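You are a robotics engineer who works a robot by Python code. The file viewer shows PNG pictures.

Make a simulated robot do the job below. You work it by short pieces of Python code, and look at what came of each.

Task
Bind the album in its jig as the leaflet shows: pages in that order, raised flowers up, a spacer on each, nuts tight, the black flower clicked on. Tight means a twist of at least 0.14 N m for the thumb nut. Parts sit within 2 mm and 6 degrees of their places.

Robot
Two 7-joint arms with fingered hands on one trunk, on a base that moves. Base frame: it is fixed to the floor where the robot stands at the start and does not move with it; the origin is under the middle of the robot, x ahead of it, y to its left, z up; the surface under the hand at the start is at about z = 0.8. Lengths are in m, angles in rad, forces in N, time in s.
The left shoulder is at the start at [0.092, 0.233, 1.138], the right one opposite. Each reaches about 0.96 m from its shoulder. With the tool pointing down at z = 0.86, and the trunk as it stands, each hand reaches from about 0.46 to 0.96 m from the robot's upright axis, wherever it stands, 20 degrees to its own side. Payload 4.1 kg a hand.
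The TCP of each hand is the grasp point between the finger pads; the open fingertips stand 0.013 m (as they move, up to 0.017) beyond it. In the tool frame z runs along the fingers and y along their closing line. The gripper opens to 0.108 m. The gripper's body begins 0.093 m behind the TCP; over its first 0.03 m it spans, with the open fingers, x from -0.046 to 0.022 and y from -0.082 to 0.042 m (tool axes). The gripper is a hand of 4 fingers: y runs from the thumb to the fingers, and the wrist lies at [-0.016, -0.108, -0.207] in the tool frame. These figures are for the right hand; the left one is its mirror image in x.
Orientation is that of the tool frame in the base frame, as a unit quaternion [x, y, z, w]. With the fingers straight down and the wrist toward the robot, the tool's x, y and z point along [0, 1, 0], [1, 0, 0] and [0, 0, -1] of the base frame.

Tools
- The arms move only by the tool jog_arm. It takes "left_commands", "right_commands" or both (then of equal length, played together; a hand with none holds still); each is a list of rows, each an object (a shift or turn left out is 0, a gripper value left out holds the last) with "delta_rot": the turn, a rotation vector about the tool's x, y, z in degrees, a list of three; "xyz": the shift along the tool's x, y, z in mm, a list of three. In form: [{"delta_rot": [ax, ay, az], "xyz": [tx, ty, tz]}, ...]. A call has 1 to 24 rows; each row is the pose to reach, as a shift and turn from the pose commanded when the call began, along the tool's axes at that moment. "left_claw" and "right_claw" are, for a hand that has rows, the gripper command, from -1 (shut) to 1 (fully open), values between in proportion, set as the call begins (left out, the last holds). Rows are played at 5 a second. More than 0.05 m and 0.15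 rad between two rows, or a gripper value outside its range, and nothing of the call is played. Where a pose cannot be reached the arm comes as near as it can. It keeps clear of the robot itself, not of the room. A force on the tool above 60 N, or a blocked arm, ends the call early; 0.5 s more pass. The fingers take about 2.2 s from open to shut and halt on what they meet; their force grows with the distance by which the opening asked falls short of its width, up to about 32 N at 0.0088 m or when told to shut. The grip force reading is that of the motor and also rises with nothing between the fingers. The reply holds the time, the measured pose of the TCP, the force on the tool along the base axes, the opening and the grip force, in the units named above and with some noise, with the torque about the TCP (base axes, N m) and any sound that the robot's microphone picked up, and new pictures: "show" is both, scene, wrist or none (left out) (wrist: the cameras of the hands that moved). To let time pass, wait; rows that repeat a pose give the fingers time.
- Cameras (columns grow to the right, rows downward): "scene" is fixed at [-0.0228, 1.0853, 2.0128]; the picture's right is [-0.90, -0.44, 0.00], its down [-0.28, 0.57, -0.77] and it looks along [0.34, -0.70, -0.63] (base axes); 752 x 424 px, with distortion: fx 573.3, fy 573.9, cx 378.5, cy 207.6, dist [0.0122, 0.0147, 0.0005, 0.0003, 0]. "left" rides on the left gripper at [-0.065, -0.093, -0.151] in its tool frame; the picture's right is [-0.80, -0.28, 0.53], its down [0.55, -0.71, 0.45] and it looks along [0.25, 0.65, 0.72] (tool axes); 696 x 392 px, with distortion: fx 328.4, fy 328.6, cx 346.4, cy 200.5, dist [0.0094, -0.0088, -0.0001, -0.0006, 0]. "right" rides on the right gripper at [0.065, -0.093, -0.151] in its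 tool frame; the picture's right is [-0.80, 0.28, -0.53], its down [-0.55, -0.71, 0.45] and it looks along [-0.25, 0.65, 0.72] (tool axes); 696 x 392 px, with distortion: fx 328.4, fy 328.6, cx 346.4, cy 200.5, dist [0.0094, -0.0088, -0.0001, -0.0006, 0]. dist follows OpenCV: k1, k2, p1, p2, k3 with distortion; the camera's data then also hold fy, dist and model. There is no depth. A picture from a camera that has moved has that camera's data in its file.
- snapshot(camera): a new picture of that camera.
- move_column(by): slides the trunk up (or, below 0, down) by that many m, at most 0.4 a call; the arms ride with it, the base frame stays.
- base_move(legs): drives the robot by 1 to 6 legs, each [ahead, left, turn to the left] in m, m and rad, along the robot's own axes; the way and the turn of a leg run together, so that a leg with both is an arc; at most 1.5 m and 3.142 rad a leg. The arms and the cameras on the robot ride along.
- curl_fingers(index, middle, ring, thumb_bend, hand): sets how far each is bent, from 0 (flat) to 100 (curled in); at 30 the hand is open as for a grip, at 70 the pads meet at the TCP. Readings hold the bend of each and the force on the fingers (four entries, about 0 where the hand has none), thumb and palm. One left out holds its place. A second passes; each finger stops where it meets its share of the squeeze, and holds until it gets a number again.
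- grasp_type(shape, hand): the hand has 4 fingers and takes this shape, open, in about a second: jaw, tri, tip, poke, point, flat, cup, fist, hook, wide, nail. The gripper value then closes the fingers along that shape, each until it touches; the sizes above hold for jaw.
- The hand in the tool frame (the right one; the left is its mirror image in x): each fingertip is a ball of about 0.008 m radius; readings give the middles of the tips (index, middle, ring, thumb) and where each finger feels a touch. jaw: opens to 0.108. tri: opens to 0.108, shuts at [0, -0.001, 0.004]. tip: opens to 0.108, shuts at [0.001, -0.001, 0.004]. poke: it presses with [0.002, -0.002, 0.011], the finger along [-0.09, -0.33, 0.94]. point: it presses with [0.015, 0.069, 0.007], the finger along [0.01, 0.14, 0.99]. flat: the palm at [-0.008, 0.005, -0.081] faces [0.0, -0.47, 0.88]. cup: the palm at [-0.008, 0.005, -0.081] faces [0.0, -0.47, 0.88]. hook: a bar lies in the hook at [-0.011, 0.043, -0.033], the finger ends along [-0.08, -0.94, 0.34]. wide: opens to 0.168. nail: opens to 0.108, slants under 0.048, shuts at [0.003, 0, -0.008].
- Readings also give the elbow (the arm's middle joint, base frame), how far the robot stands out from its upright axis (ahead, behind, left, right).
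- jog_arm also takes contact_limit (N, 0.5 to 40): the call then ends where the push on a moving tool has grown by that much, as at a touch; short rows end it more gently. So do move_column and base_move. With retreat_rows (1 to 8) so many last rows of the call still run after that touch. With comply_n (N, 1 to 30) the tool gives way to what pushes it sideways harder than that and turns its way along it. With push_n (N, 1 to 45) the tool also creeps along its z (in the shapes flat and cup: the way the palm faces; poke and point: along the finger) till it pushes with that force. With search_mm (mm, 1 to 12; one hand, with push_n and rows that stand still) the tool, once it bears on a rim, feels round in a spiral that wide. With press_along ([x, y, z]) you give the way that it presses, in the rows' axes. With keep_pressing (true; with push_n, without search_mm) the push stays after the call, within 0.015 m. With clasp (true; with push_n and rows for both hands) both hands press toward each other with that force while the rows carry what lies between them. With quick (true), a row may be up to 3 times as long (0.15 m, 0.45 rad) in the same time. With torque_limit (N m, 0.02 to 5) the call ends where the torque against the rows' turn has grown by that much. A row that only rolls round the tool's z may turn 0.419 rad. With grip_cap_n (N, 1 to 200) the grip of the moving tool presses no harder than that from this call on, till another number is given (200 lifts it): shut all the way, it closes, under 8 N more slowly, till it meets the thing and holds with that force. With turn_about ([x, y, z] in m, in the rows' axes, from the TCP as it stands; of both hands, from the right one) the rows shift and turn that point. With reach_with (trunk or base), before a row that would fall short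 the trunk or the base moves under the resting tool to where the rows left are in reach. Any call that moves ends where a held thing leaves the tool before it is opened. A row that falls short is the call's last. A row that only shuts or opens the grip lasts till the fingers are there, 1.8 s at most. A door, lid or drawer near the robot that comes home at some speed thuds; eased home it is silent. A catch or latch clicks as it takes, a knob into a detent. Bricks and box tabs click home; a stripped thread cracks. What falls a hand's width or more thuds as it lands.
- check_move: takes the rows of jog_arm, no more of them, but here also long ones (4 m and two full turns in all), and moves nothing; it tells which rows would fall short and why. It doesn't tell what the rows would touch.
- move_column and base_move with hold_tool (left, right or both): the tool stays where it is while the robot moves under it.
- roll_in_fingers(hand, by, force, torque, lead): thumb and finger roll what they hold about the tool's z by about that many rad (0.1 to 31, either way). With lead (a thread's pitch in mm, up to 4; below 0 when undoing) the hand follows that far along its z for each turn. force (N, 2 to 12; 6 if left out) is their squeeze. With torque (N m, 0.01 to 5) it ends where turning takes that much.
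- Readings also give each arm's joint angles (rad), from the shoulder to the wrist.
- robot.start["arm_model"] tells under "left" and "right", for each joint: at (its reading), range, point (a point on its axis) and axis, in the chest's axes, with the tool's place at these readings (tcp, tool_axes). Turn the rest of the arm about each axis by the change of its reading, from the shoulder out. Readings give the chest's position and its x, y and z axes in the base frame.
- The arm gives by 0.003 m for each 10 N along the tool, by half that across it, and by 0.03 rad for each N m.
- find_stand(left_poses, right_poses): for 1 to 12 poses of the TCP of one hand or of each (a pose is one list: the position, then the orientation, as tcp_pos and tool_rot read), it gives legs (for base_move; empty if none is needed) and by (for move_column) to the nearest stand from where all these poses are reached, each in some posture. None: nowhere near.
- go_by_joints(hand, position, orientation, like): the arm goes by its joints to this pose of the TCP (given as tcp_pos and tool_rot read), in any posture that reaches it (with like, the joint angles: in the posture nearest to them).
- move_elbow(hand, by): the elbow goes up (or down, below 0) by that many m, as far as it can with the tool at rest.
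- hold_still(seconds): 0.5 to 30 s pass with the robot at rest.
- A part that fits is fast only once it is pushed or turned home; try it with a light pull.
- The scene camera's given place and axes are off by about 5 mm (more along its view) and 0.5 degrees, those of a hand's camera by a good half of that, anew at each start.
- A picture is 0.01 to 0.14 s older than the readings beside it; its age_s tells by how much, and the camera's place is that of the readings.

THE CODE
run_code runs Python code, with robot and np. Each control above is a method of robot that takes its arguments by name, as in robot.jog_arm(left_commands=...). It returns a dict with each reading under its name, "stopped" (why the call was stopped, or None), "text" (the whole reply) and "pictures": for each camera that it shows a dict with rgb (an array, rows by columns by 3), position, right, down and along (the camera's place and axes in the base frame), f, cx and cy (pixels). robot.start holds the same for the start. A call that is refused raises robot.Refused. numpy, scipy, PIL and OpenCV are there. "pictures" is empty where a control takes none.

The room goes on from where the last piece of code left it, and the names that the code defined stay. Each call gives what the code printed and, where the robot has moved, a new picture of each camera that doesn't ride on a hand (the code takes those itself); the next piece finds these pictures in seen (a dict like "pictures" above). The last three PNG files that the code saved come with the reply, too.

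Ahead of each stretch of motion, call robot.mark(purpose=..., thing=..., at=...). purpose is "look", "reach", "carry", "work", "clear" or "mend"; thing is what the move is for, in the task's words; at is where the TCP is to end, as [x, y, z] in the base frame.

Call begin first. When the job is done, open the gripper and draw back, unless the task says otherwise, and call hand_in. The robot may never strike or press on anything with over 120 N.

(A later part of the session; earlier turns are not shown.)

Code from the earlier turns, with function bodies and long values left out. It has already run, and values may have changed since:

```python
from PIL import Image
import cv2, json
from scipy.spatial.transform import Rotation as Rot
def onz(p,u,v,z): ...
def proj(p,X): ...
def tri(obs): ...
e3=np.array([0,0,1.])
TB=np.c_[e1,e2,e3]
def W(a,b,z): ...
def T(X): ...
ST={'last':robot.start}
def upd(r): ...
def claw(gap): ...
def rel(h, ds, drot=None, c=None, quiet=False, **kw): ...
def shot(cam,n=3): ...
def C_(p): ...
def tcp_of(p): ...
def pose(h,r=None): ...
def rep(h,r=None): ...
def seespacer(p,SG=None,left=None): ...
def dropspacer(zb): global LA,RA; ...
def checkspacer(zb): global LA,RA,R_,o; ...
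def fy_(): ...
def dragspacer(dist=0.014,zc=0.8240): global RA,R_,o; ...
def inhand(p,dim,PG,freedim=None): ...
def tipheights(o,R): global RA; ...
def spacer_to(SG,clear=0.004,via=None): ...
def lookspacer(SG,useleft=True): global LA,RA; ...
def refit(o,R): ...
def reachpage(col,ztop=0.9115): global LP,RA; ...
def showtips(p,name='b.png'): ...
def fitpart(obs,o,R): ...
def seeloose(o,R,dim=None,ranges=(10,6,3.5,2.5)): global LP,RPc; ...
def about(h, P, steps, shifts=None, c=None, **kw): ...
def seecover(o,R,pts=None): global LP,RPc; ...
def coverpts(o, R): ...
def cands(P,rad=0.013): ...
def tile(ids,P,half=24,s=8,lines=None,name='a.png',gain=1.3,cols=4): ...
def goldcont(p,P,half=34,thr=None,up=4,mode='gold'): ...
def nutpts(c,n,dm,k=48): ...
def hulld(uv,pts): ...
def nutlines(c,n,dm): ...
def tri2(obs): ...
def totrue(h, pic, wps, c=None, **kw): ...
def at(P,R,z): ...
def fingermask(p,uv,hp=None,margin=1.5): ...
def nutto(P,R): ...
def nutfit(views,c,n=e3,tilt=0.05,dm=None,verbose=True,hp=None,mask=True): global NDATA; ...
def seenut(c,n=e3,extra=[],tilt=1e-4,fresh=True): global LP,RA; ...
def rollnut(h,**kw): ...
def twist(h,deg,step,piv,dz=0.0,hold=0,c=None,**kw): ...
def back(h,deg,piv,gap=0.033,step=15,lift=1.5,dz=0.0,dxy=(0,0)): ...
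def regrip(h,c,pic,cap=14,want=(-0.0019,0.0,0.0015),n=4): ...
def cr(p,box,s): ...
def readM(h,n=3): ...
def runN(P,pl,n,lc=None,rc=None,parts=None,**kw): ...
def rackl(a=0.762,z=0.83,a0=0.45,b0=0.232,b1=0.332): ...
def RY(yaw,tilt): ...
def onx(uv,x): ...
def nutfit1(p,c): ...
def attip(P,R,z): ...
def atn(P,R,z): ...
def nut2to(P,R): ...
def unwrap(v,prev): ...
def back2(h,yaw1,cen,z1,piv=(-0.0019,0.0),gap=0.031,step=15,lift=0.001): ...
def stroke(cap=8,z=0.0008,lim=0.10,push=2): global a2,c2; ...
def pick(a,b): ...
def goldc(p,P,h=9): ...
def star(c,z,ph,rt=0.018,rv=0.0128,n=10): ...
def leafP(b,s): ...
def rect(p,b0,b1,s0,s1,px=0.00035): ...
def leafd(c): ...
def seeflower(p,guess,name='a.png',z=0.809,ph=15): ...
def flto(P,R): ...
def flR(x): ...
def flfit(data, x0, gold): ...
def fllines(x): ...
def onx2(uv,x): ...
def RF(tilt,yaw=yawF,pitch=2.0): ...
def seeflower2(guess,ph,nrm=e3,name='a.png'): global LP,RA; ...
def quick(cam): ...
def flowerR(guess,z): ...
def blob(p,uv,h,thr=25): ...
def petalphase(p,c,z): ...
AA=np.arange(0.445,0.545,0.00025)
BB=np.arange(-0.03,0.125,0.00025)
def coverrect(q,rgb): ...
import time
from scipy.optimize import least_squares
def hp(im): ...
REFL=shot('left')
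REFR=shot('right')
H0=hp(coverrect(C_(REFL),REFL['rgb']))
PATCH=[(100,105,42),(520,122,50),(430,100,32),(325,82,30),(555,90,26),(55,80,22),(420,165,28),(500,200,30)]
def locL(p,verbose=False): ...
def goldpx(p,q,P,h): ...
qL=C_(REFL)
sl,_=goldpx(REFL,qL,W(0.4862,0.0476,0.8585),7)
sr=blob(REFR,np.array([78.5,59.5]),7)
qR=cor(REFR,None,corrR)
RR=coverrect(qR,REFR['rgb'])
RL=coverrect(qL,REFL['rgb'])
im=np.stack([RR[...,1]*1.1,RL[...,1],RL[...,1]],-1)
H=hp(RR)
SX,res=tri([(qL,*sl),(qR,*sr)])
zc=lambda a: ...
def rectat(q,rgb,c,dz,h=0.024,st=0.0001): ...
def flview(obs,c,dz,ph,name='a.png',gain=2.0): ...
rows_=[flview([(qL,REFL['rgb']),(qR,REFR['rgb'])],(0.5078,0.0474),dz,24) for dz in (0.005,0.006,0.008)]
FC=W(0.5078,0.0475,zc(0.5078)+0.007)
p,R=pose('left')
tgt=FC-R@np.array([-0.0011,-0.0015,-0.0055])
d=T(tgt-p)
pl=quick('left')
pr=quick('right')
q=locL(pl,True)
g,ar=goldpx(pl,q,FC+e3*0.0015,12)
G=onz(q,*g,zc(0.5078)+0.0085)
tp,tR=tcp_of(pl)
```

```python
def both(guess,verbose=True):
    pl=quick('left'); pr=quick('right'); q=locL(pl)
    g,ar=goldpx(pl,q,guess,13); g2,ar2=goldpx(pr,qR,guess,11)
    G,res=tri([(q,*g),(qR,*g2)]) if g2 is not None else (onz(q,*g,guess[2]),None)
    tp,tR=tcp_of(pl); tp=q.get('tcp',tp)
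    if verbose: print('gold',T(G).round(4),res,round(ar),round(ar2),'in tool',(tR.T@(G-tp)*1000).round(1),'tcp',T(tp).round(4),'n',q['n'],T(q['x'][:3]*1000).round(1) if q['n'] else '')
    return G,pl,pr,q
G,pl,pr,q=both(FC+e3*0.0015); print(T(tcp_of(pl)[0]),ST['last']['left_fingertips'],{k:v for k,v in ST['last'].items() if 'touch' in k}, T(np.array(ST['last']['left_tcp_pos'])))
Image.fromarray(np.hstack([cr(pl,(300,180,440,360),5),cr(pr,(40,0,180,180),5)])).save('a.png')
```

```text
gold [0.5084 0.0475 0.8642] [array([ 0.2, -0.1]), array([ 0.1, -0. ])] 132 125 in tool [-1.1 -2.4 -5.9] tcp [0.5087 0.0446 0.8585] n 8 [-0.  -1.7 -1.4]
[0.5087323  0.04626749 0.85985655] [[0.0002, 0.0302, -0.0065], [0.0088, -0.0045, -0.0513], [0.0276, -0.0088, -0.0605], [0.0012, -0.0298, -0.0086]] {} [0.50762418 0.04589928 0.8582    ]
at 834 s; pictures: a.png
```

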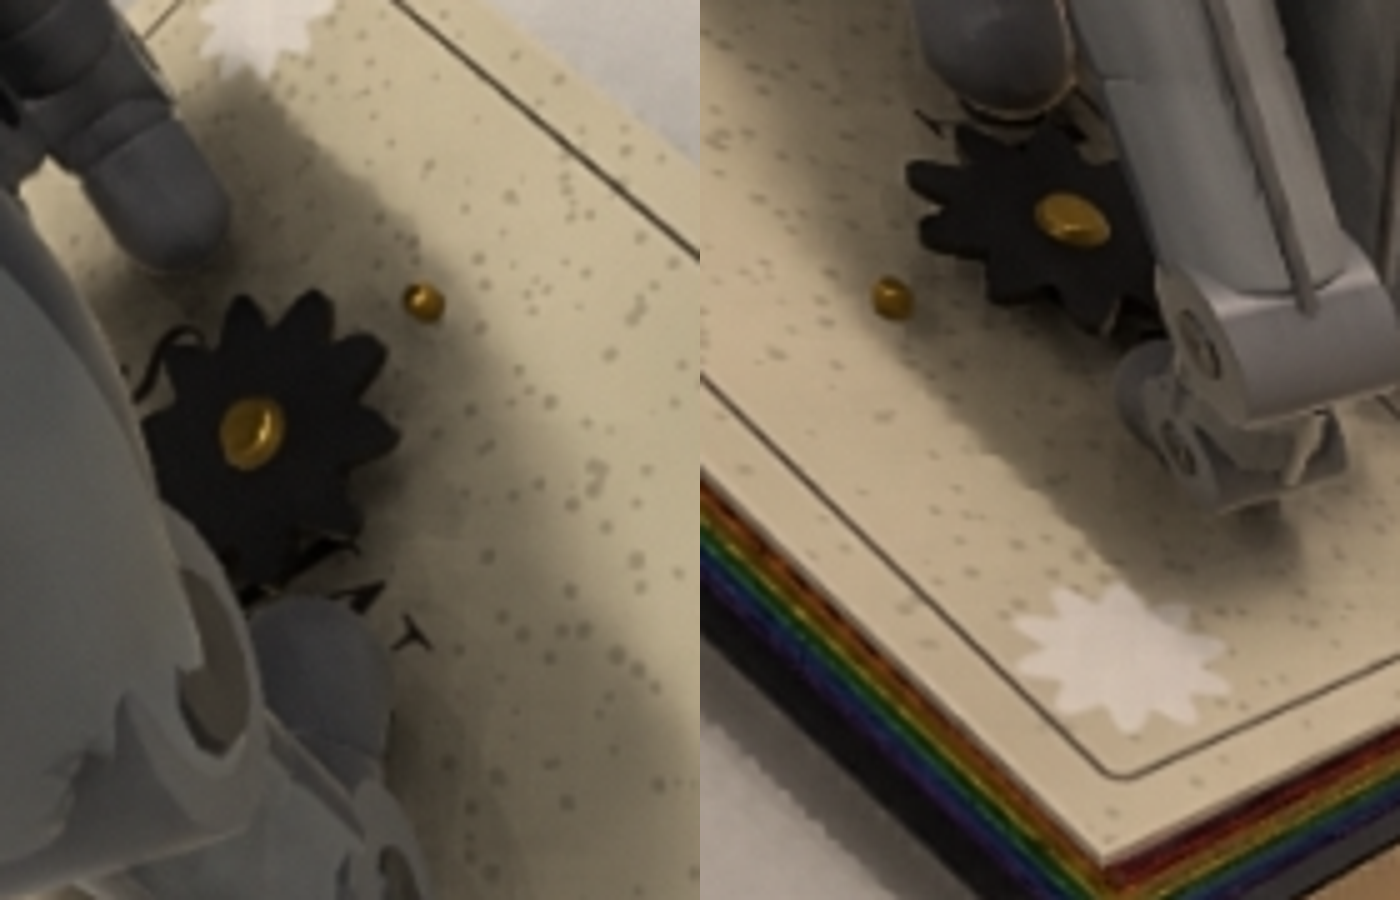

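```python
cv2.setNumThreads(1)
cp_=lambda rr,cc:(lambda a,b:np.stack([a,b,zc(a)],-1)@TB.T)(AA[0]+np.asarray(rr,float)*0.00025,BB[0]+np.asarray(cc,float)*0.00025)
CORN=np.array([[0,0],[len(BB)-1,0],[0,len(AA)-1],[len(BB)-1,len(AA)-1]],np.float32)
gs=10; rr_,cc_=np.meshgrid(np.arange(0,281,gs),np.arange(0,621,gs),indexing='ij'); CG=cp_(rr_,cc_).reshape(-1,3)
MY,MX=np.mgrid[:280,:620].astype(np.float32)/gs
def locF(p,verbose=False):
    q=C_(p); w=proj(q,CG).astype(np.float32).reshape(*rr_.shape,2); w=cv2.remap(w,MX,MY,cv2.INTER_LINEAR)
    g=(p['rgb'][...,2]*0.6+p['rgb'][...,1]*0.4+8).astype(np.float32); g=np.log(cv2.remap(g,w[...,0],w[...,1],cv2.INTER_LINEAR,borderValue=100))
    H=cv2.GaussianBlur(g,(0,0),1.0)-cv2.GaussianBlur(g,(0,0),7); X=[];V=[];sc=[]
    for c,r,h in PATCH:
        m=16; s=cv2.matchTemplate(H[r-h-m:r+h+m+1,c-h-m:c+h+m+1],H0[r-h:r+h+1,c-h:c+h+1],cv2.TM_CCOEFF_NORMED); i,j=np.unravel_index(s.argmax(),s.shape); sc.append(round(float(s[i,j]),2))
        if s[i,j]<0.75 or min(i,j)==0 or max(i,j)==2*m: continue
        di=0.5*(s[i-1,j]-s[i+1,j])/(s[i-1,j]-2*s[i,j]+s[i+1,j]); dj=0.5*(s[i,j-1]-s[i,j+1])/(s[i,j-1]-2*s[i,j]+s[i,j+1])
        X.append(cp_(r,c)); V.append(cp_(r+i-m+di,c+j-m+dj))
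    tp,_=tcp_of(p)
    if verbose: print(sc)
    if len(X)<2: q['n']=0; q['tcp']=tp; return q
    X=np.array(X); U=proj(q,np.array(V))
    def mk(x):
        D=Rot.from_rotvec(x[3:]).as_matrix(); z=dict(q); z['position']=tp+D@(np.array(q['position'])-tp)+x[:3]
        for k in('right','down','along'): z[k]=D@np.array(q[k])
        return z
    f=lambda x:np.r_[(proj(mk(x),X)-U).ravel()/0.15,x[:3]/0.001,x[3:]/0.004]
    f0=f(np.zeros(6)); J=np.stack([(f(np.eye(6)[k]*1e-4)-f0)/1e-4 for k in range(6)],1); x=np.linalg.solve(J.T@J,-J.T@f0)
    z=mk(x); z['n']=len(X); z['tcp']=tp+x[:3]; z['x']=x; return z
for k in range(2):
    t0=time.time(); z=locF(pl,True); print(time.time()-t0,T(z['x'][:3]*1000).round(2))
def meas(pl,pr,guess,verbose=True):
    q=locF(pl); g,ar=goldpx(pl,q,guess,14); g2,ar2=goldpx(pr,qR,guess,12)
    if g is None: print('no gold'); return None,q
    two=g2 is not None and ar2>95
    G,res=tri([(q,*g),(qR,*g2)]) if two else (onz(q,*g,guess[2]),None)
    tR=tcp_of(pl)[1]
    if verbose: print('gold',T(G).round(4),res,round(ar),round(ar2),'in tool',(tR.T@(G-q['tcp'])*1000).round(1),'tcp',T(q['tcp']).round(4),'n',q['n'])
    return G,q
t0=time.time(); G,q=meas(pl,pr,FC+e3*0.0015); print(time.time()-t0)
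print(proj(qR,SX+e3*0.014),proj(qR,SX+e3*0.007))
```

```text
[0.97, 0.99, 0.99, 0.98, 0.99, 0.98, 0.88, 0.61]
0.025190353393554688 [-0.03 -1.72 -1.4 ]
[0.97, 0.99, 0.99, 0.98, 0.99, 0.98, 0.88, 0.61]
0.019205808639526367 [-0.03 -1.72 -1.4 ]
gold [0.5084 0.0474 0.8643] [array([ 0.2, -0.1]), array([ 0.1, -0. ])] 132 125 in tool [-1.1 -2.4 -5.9] tcp [0.5087 0.0445 0.8585] n 7
0.024227380752563477
[[77.42038836 41.50408669]] [[78.07891287 50.89404757]]
at 834 s; pictures: none, as the robot has not moved
```

```python
robot.mark(purpose='reach',thing='black flower',at=[float(v) for v in W(0.5084,0.045,0.856)])
r=rel('left',[(0,0.0003,-0.0012),(0,0.0005,-0.0024),(0,0.0005,-0.0024)],c=claw(0.039),grip_cap_n=5)
r=rel('left',[(0,0,0)],c=-1,grip_cap_n=3)
print(r['left_fingertips'],{k:v for k,v in r.items() if 'touch' in k})
pl=quick('left'); pr=quick('right'); G,q=meas(pl,pr,FC+e3*0.0015)
Image.fromarray(np.hstack([cr(pl,(300,180,440,360),5),cr(pr,(40,0,180,180),5)])).save('a.png')
```

```text
left t 835.8 T [0.5081 0.0454 0.8574] pyr [   2.13 -107.08   -0.15] F [1.2 0.2 3.7] M [0.07 0.01 0.01] gap 0.0379 ff [0.0, 0.1, 0.1, 0.0, 0.1, 0.0] stop None
left t 837.1 T [0.5099 0.0453 0.858 ] pyr [ 2.3300e+00 -1.0701e+02 -6.0000e-02] F [1.2 0.2 5.8] M [-0.03  0.04  0.07] gap 0.0279 ff [0.7, 0.0, 0.0, 0.0, 0.5, 0.2] stop None
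  extra {'left_touch': [[-0.0049, 0.0186, 0.0], None, None, [-0.0041, -0.0183, -0.0017]]}
[[-0.0016, 0.0212, -0.0082], [0.0086, -0.0046, -0.0508], [0.0276, -0.0088, -0.0605], [0.0, -0.0217, -0.0093]] {'left_touch': [[-0.0049, 0.0186, 0.0], None, None, [-0.0041, -0.0183, -0.0017]]}
gold [0.5087 0.0443 0.8644] None 156 2 in tool [-0.5  0.9 -6.7] tcp [0.5093 0.0448 0.8577] n 7
at 838 s; pictures: scene, a.png
```

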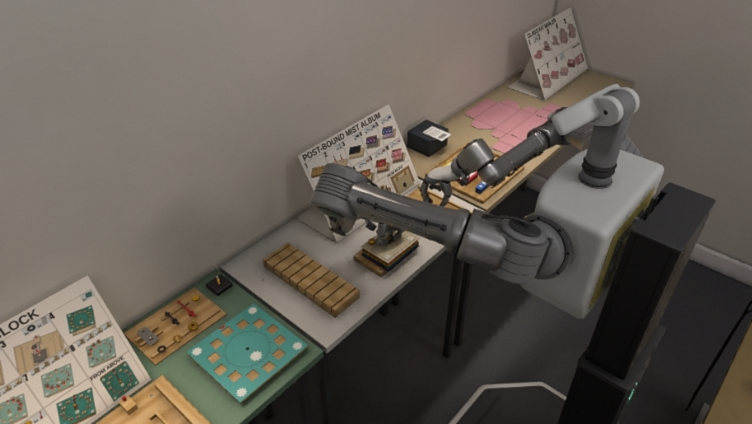

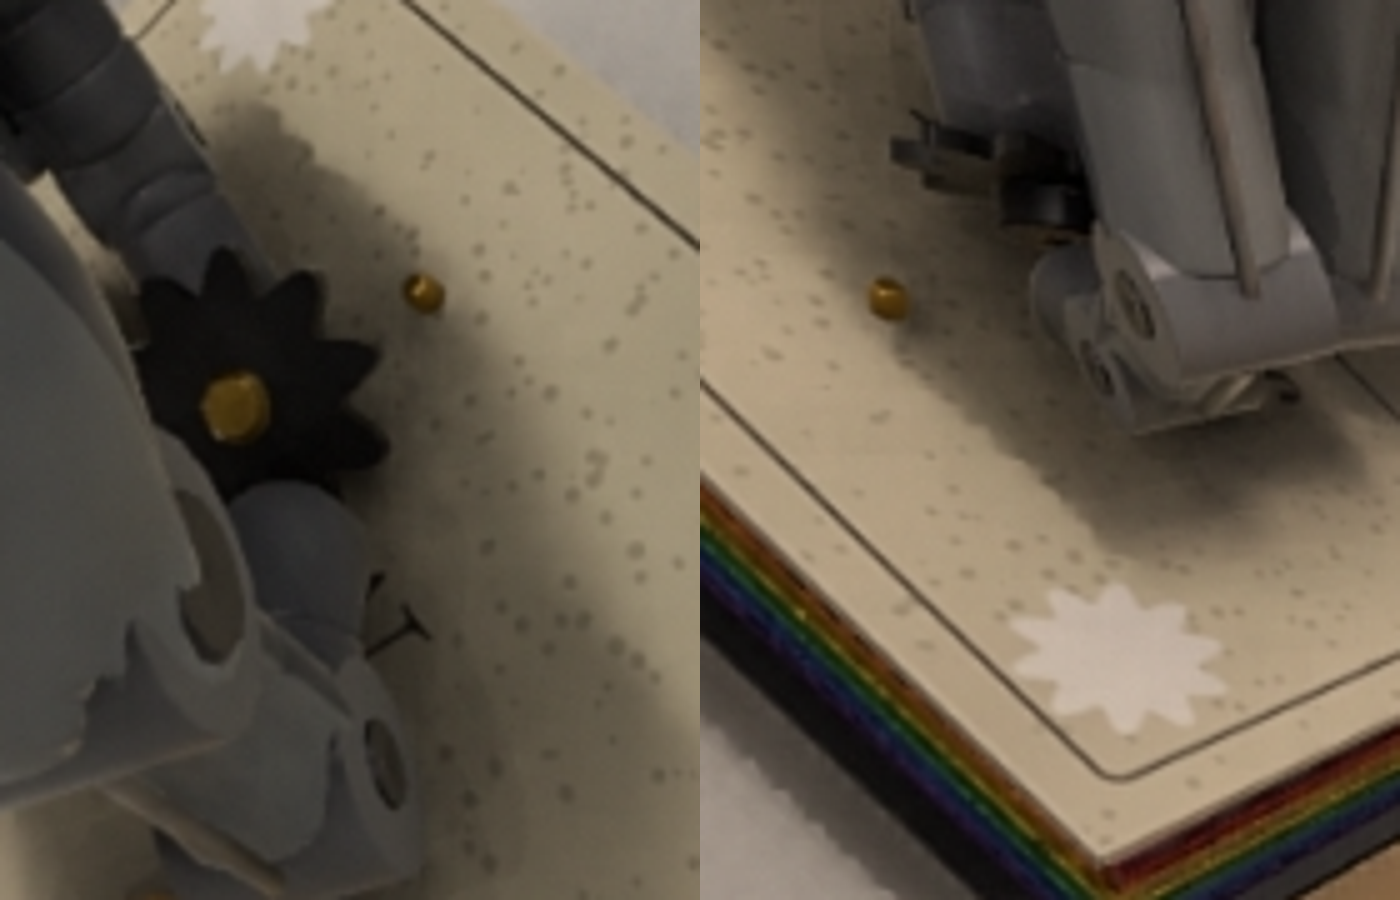

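```python
pl=shot('left'); pr=shot('right'); q=locF(pl,True)
r=robot.snapshot(camera='left'); print({k:v for k,v in r.items() if k.startswith('left') and any(s in k for s in('force','gap','touch','tips'))}, r.get('t'))
g=lambda im:np.clip(255*(im/255.)**0.6,0,255).astype(np.uint8)
Image.fromarray(np.hstack([g(cr(pl,(305,205,405,305),9)),g(cr(pr,(60,0,160,100),9))])).save('a.png')
```

```text
[0.97, 0.98, 0.99, 0.99, 0.98, 0.98, 0.86, 0.55]
{} None
at 843 s; pictures: a.png
```

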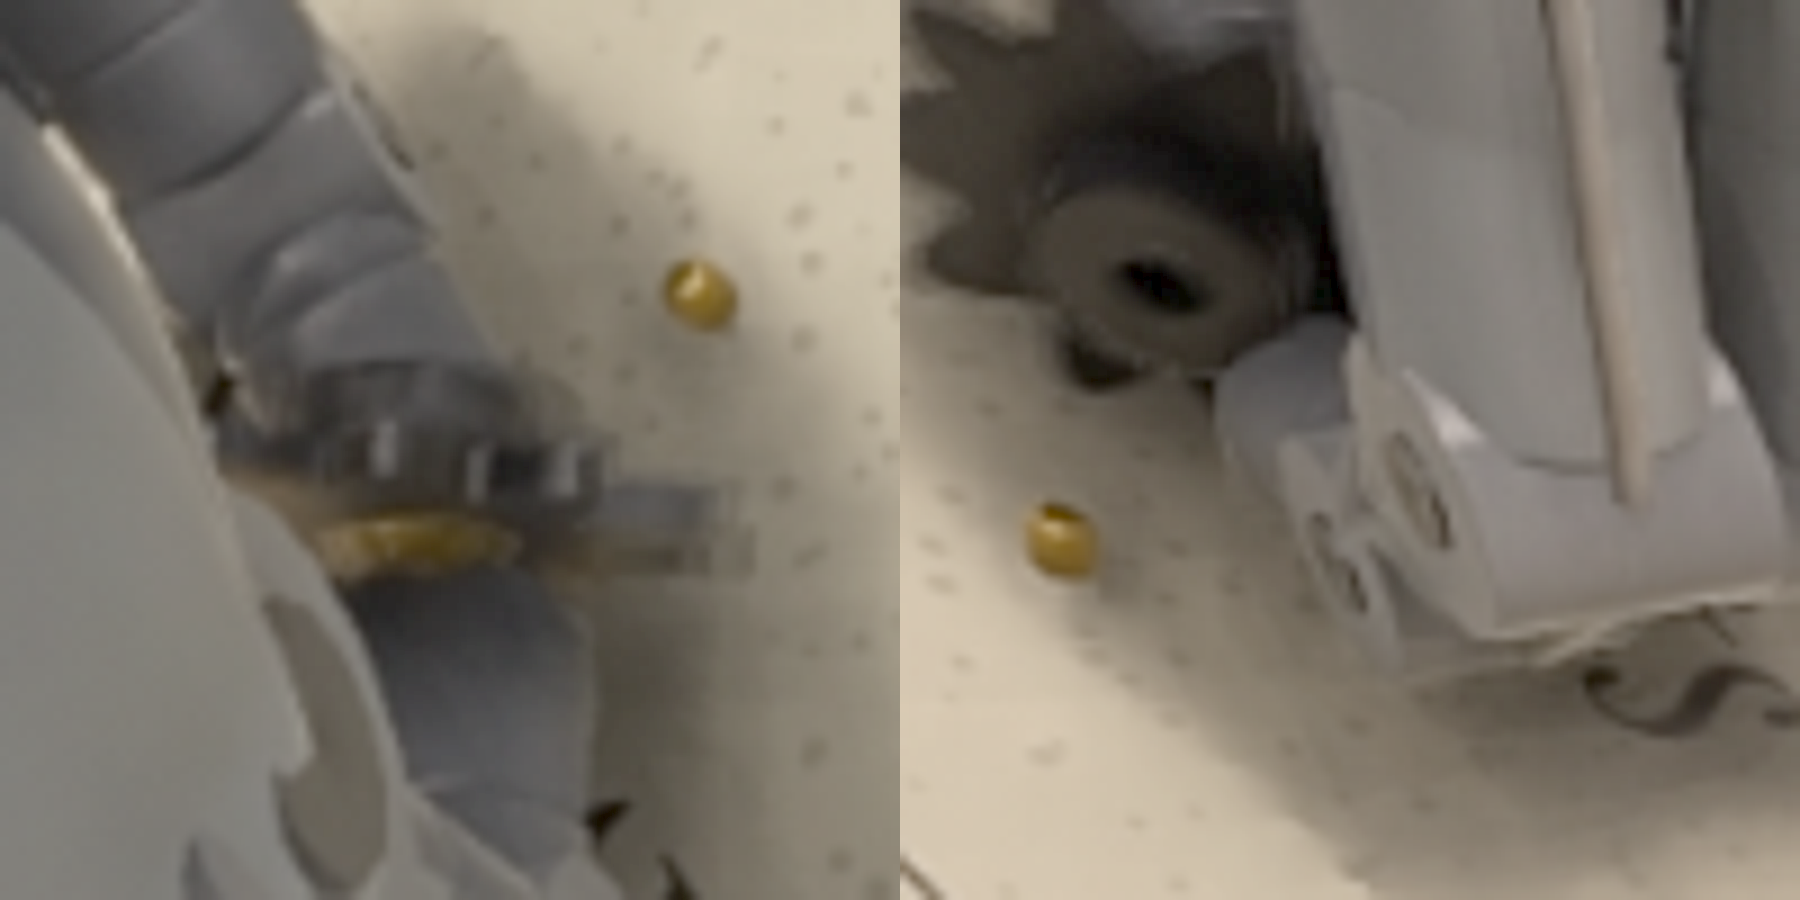

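```python
pl=quick('left'); pr=quick('right')
r=upd(robot.hold_still(seconds=0.5)); rep('left'); print(r['left_fingertips'],r.get('left_touch'))
pl2=quick('left'); pr2=quick('right')
Image.fromarray(np.vstack([np.hstack([g(cr(a,(295,190,435,330),6)),g(cr(b,(30,0,170,140),6))]) for a,b in((pl,pr),(pl2,pr2))])).save('a.png')
```

```text
left t 848.6 T [0.5082 0.0451 0.8557] pyr [   2.18 -107.01   -0.23] F [ 0.5 -0.5  2.4] M [ 0.05  0.02 -0.04] gap 0.0047 ff [0.0, 0.0, 0.0, 0.0, 0.1, 0.1] stop None
[[-0.004, 0.0023, -0.0083], [0.009, -0.0043, -0.0571], [0.0267, -0.0059, -0.0658], [-0.0022, -0.0129, -0.0103]] None
at 849 s; pictures: scene, a.png
```

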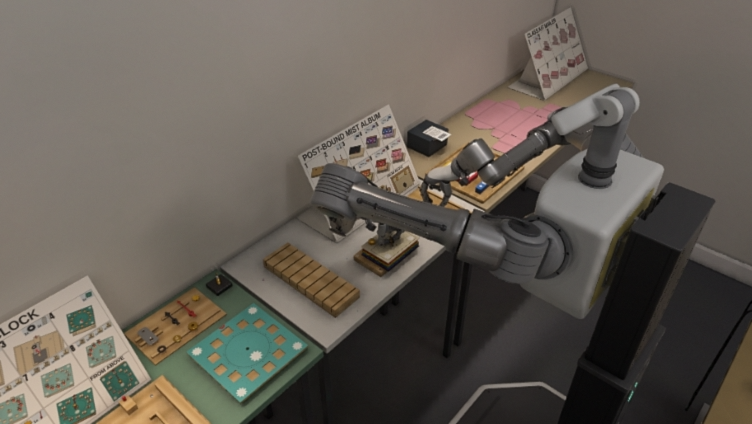

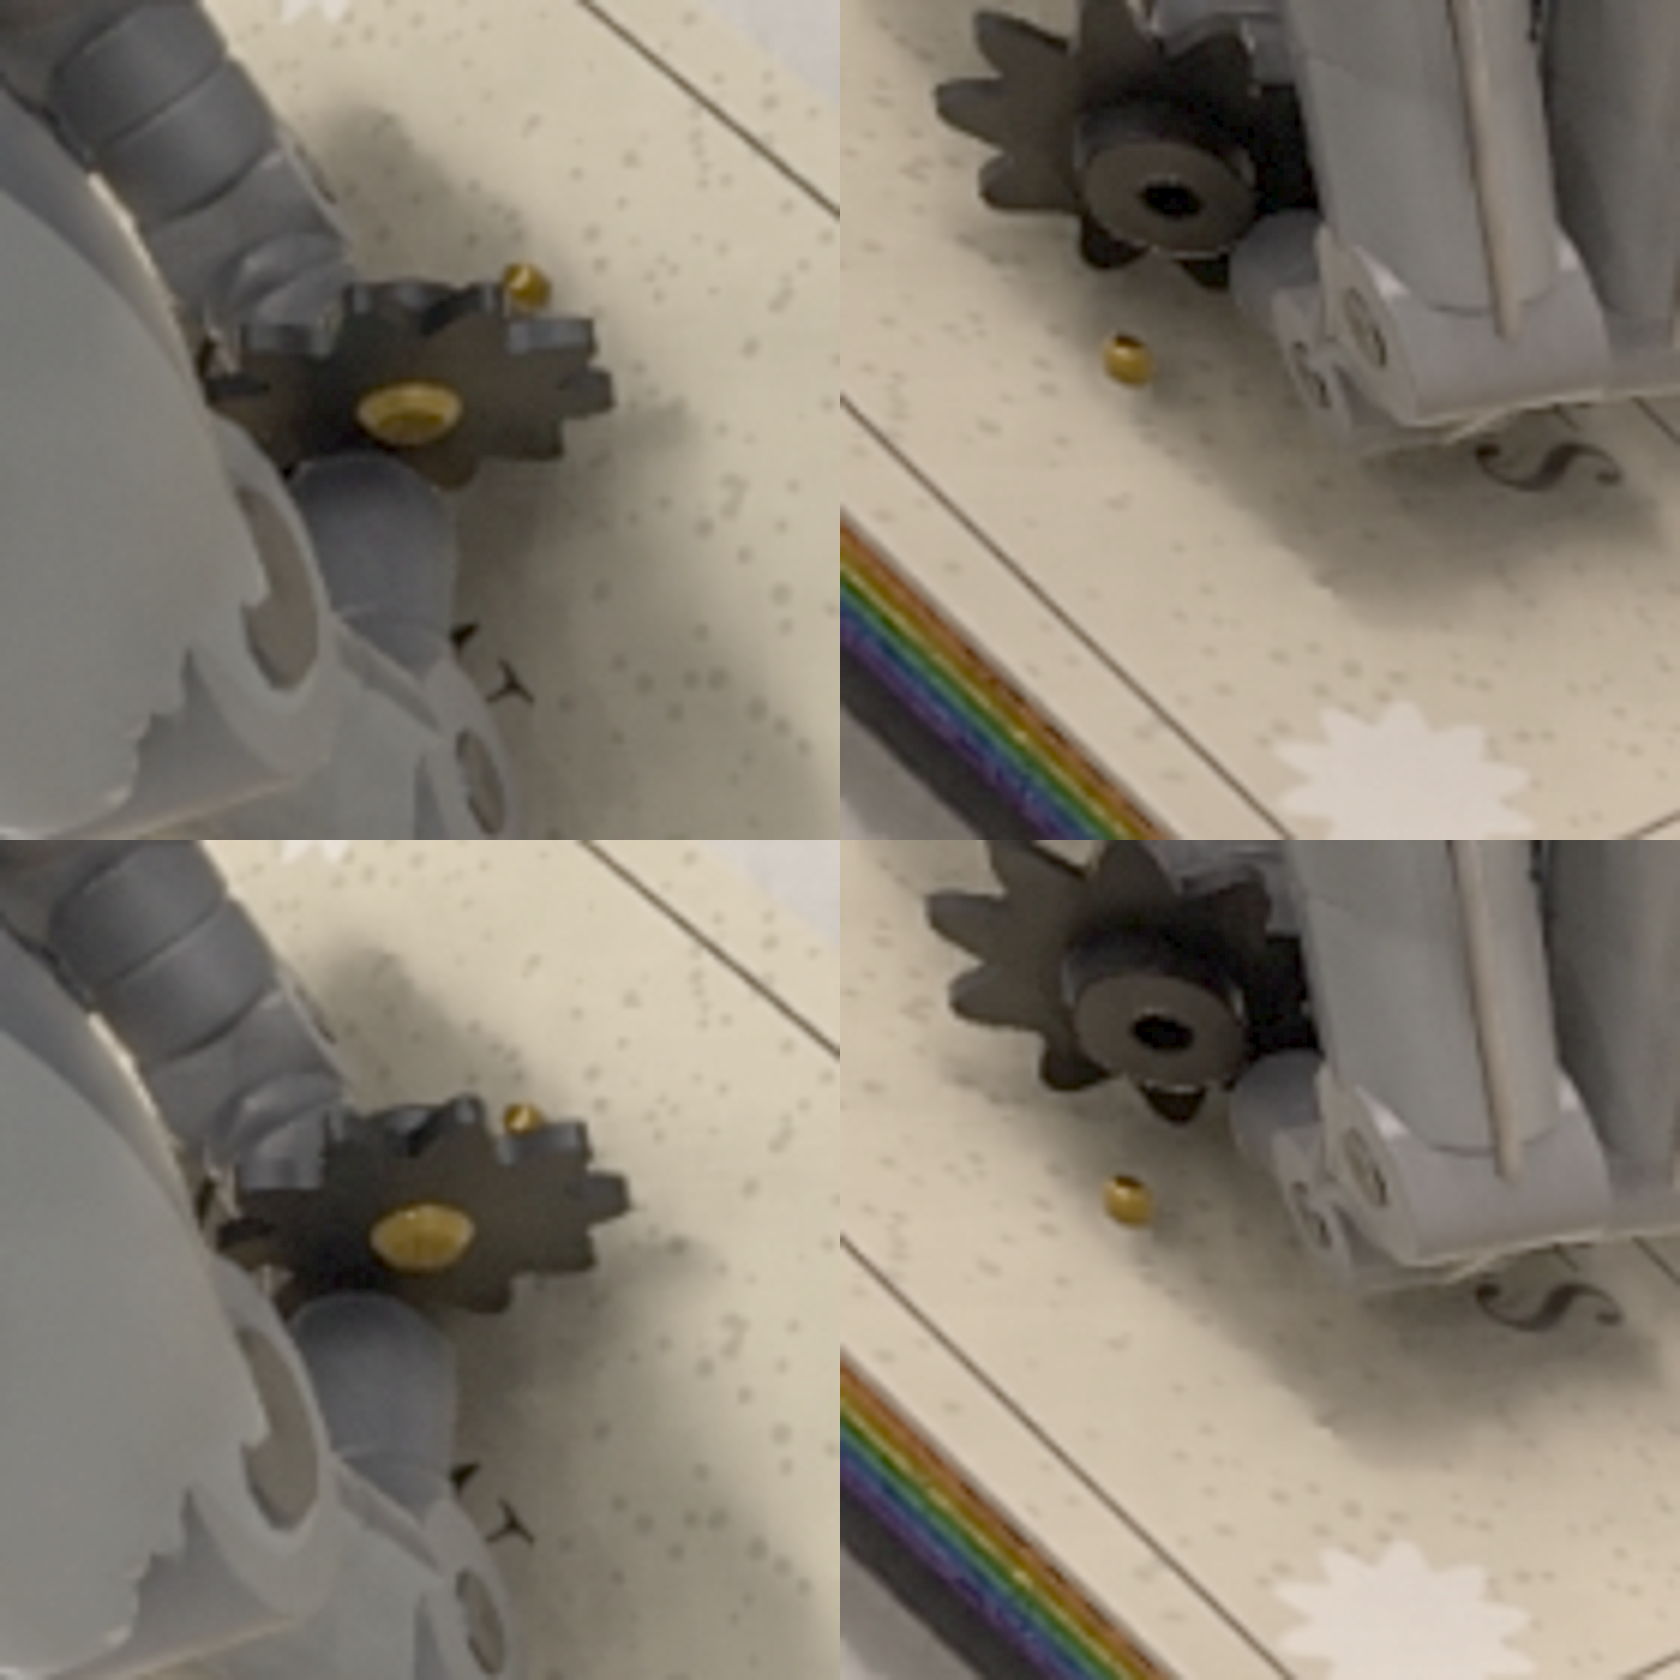

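```python
pl=quick('left'); pr=quick('right')
Image.fromarray(np.hstack([g(cr(pl,(275,150,475,350),4)),g(cr(pr,(0,0,200,200),4))])).save('a.png')
```

```text
at 854 s; pictures: a.png
```

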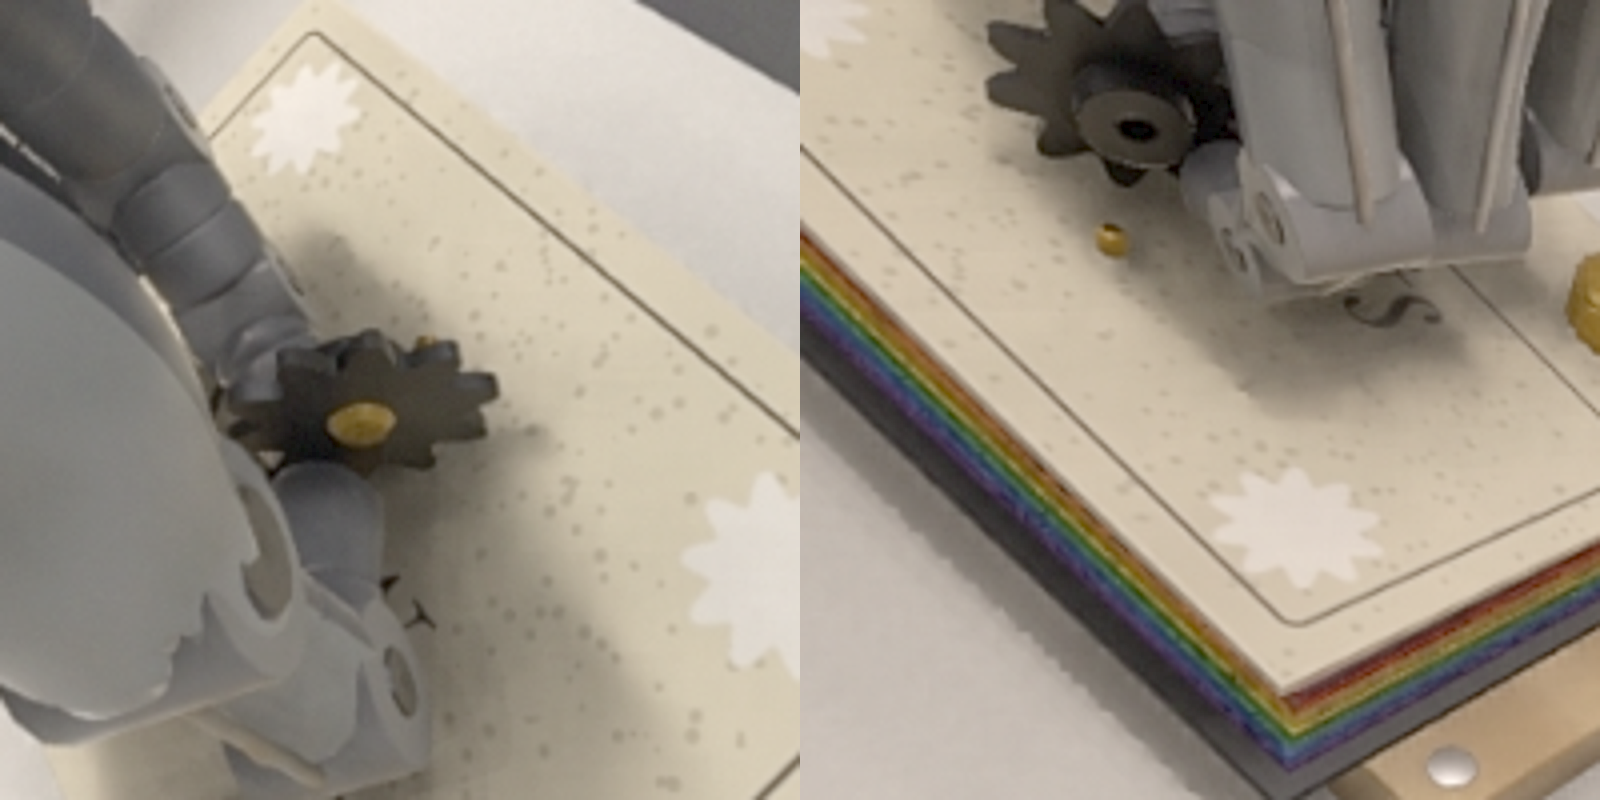

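```python
r=upd(robot.hold_still(seconds=0.5)); rep('left'); print(r['left_fingertips'],r.get('left_touch'))
pl=quick('left'); pr=quick('right'); q=locF(pl,True); print(T(q['tcp']))
Image.fromarray(np.hstack([g(cr(pl,(315,205,415,305),9)),g(cr(pr,(30,0,130,100),9))])).save('a.png')
```

```text
left t 858.1 T [0.5082 0.0452 0.8556] pyr [   2.19 -107.01   -0.22] F [ 0.5 -0.5  2.3] M [-0.05 -0.02  0.04] gap 0.0048 ff [0.3, 0.0, 0.0, 0.1, 0.2, 0.1] stop None
[[-0.004, 0.0023, -0.0083], [0.009, -0.0043, -0.0571], [0.0267, -0.0059, -0.0658], [-0.0022, -0.0129, -0.0103]] None
[0.99, 0.97, 0.99, 0.99, 0.97, 0.98, 0.84, 0.55]
[0.50898689 0.0452849  0.85638801]
at 859 s; pictures: scene, a.png
```

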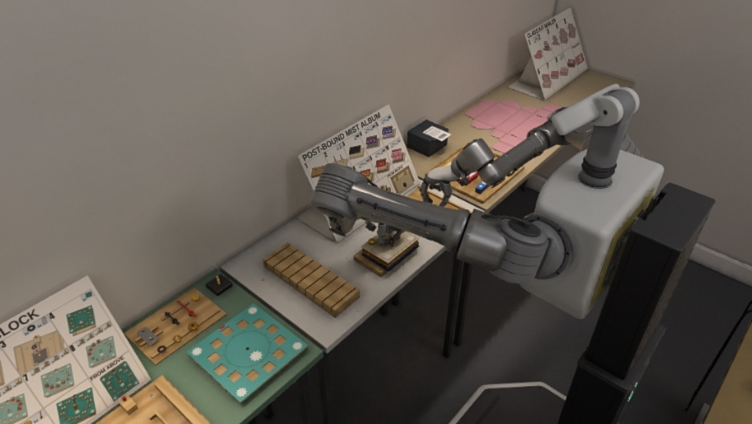

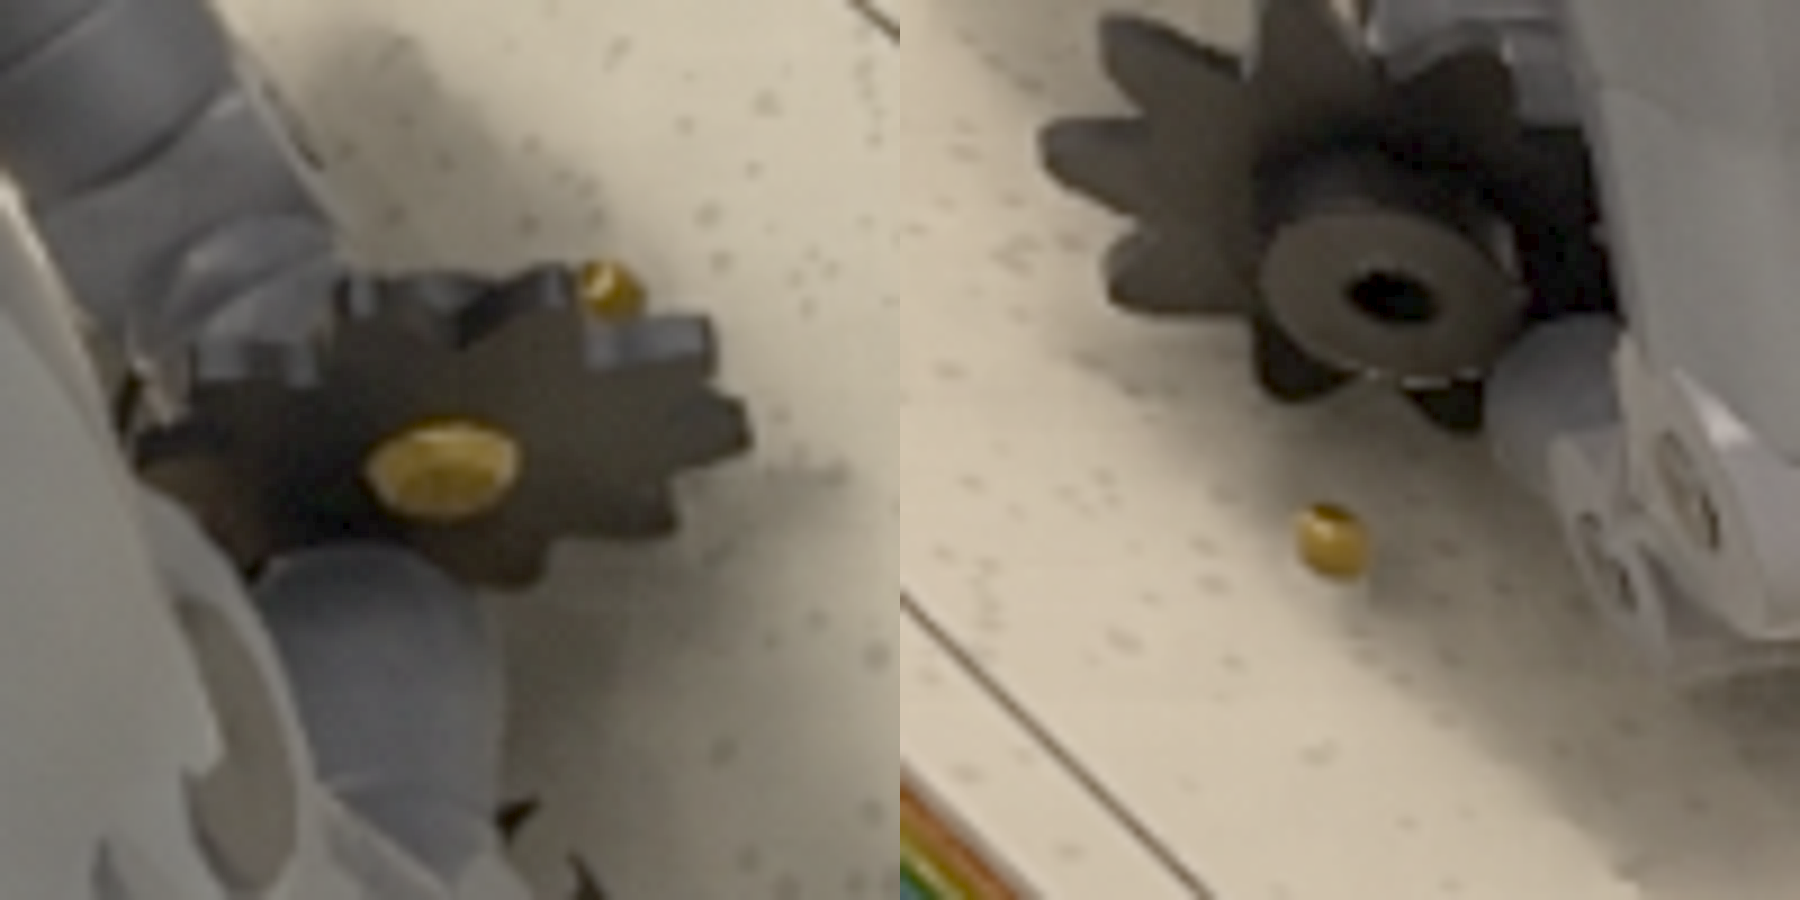

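```python
Lp=lambda x,y:np.array([315+x/9-0.5,205+y/9-0.5]); Rp=lambda x,y:np.array([30+(x-900)/9-0.5,y/9-0.5])
tipsL=[Lp(*v) for v in [(750,440),(675,530),(520,586),(712,365),(555,305),(358,315),(195,375),(140,465)]]
tipsR=[Rp(*v) for v in [(1040,158),(1112,302),(1295,400),(1468,432),(1105,40)]]
def fm(x):
    c=TB@x[:3]; n=TB@np.array([np.cos(x[4])*np.sin(x[3]),np.cos(x[4])*np.cos(x[3]),np.sin(x[4])]); u=np.cross(n,e3); u/=np.linalg.norm(u); v=np.cross(n,u)
    th=x[5]+np.radians(36*np.arange(10)); ring=x[6]*(np.cos(th)[:,None]*u+np.sin(th)[:,None]*v)
    return c,n,ring
def resf(x):
    c,n,ring=fm(x); a=proj(q,c+n*x[7]+ring); b=proj(qR,c+n*x[8]+ring)
    o=[proj(q,c+n*x[9])[0]-Lp(443,470),proj(qR,c)[0]-Rp(1392,297)]
    o+=[(a-t)[np.linalg.norm(a-t,axis=1).argmin()] for t in tipsL]+[(b-t)[np.linalg.norm(b-t,axis=1).argmin()] for t in tipsR]
    return np.r_[np.ravel(o),(x[7]-0.0075)/0.002,(x[8]-0.005)/0.002,(x[9]-0.0085)/0.002]
best=min((least_squares(resf,[0.495,0.05,0.872,0.3,0,np.radians(ph),0.017,0.0075,0.005,0.0085],x_scale=[1e-3]*3+[.05]*3+[1e-3]*4) for ph in (0,12,24)),key=lambda s:s.cost)
x=best.x; c,n,ring=fm(x); print(best.cost,x[:3].round(4),np.degrees(x[3:6]).round(1),(x[6:]*1000).round(1),T(n).round(2))
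tp,tR=q['tcp'],tcp_of(pl)[1]; print('plate centre',T(c+n*0.0065).round(4),'in tool',(tR.T@(c+n*0.0065-tp)*1000).round(1),'n in tool',(tR.T@n).round(2),'lowest',(c+n*0.0065+ring)[:,2].min())
```

```text
4.661431722238233 [0.4929 0.0511 0.8738] [32.2  0.3  3. ] [16.5  9.2  5.2  9.8] [0.53 0.85 0.01]
plate centre [0.4963 0.0566 0.8739] in tool [-15.5  -6.4 -17.7] n in tool [ 0.26 -0.96 -0.04] lowest 0.857903799959548
at 859 s; pictures: none, as the robot has not moved
```

```python
print(ST['last']["left joints allow a turn about the tool's z of"])
d=T(tR@np.array([-0.0141,-0.0056,0]))*[1,1,0]+[0,0,0.0275]; print(d)
robot.mark(purpose='mend',thing='black flower',at=[float(v) for v in tp+TB@d])
r=rel('left',[(0,0,0.001),(0,0,0.002),(0,0,0.004),d*[0.15,0.15,0.35],d*[0.5,0.5,0.65],d*[0.85,0.85,0.9],d],c=claw(0.026),grip_cap_n=5)
pl=quick('left'); pr=quick('right'); q=locF(pl,True); print(T(q['tcp']),r['left_fingertips'])
Image.fromarray(np.hstack([g(cr(pl,(275,170,475,370),4)),g(cr(pr,(0,0,200,200),4))])).save('a.png')
```

```text
Traceback (most recent call last):
  File "code402", line 1, in <module>
    print(ST['last']["left joints allow a turn about the tool's z of"])
          ~~~~~~~~~~^^^^^^^^^^^^^^^^^^^^^^^^^^^^^^^^^^^^^^^^^^^^^^^^^^
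KeyError: "left joints allow a turn about the tool's z of"
at 859 s; pictures: none, as the robot has not moved
```

```python
d=T(tR@np.array([-0.0141,-0.0056,0]))*[1,1,0]+[0,0,0.0275]; print(d)
robot.mark(purpose='mend',thing='black flower',at=[float(v) for v in tp+TB@d])
r=rel('left',[(0,0,0.001),(0,0,0.002),(0,0,0.004),d*[0.15,0.15,0.35],d*[0.5,0.5,0.65],d*[0.85,0.85,0.9],d],c=claw(0.026),grip_cap_n=5)
pl=quick('left'); pr=quick('right'); q=locF(pl,True); print(T(q['tcp']),r['left_fingertips'])
Image.fromarray(np.hstack([g(cr(pl,(275,170,475,370),4)),g(cr(pr,(0,0,200,200),4))])).save('a.png')
```

```text
[-0.01184736  0.00947545  0.0275    ]
left t 861.1 T [0.4951 0.0556 0.8821] pyr [ 2.3200e+00 -1.0719e+02 -7.0000e-02] F [ 0.3 -0.   0.2] M [ 0.    0.03 -0.01] gap 0.0249 ff [0.0, 0.1, 0.0, 0.1, 0.0, 0.0] stop None
[0.82, 0.99, 0.98, 0.42, 0.99, 0.96, 0.86, 0.84]
[0.49510395 0.0564503  0.88188705] [[-0.0027, 0.0198, -0.0073], [0.0086, -0.004, -0.0507], [0.027, -0.0076, -0.0595], [-0.0004, -0.0208, -0.0096]]
at 861 s; pictures: scene, a.png
```

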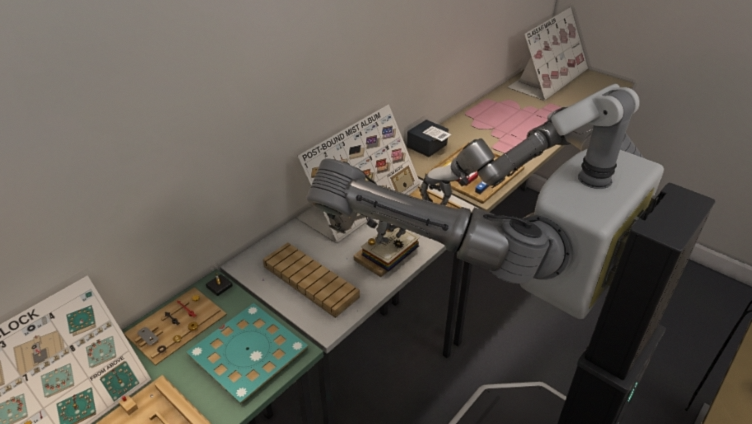

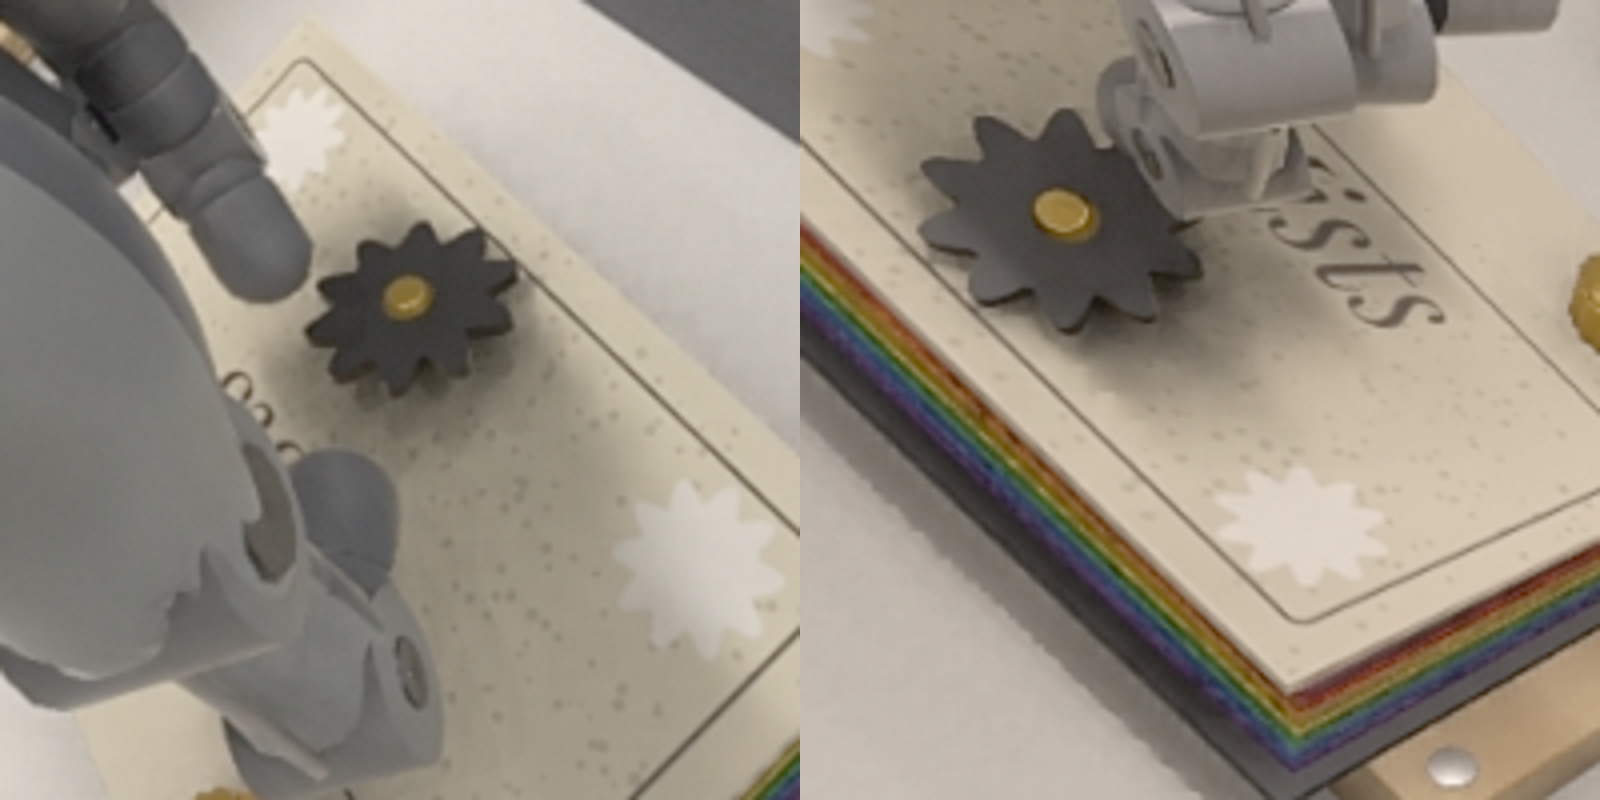

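```python
pl=shot('left'); pr=shot('right'); q=locF(pl,True)
Image.fromarray(np.hstack([g(cr(pl,(340,210,415,285),12)),g(cr(pr,(25,15,100,90),12))])).save('a.png')
a_,_=goldpx(pl,q,onz(q,376.5,244,0.866),10); b_,_=goldpx(pr,qR,onz(qR,65.5,53.5,0.866),12); G,res=tri([(q,*a_),(qR,*b_)]); print(T(G).round(4),res,T(G-SX).round(4))
```

```text
[0.82, 0.99, 0.98, 0.42, 0.99, 0.96, 0.87, 0.84]
[0.4784 0.046  0.8668] [array([-0.1,  0. ]), array([-0.1,  0. ])] [-0.0078 -0.0012  0.0087]
at 861 s; pictures: a.png
```

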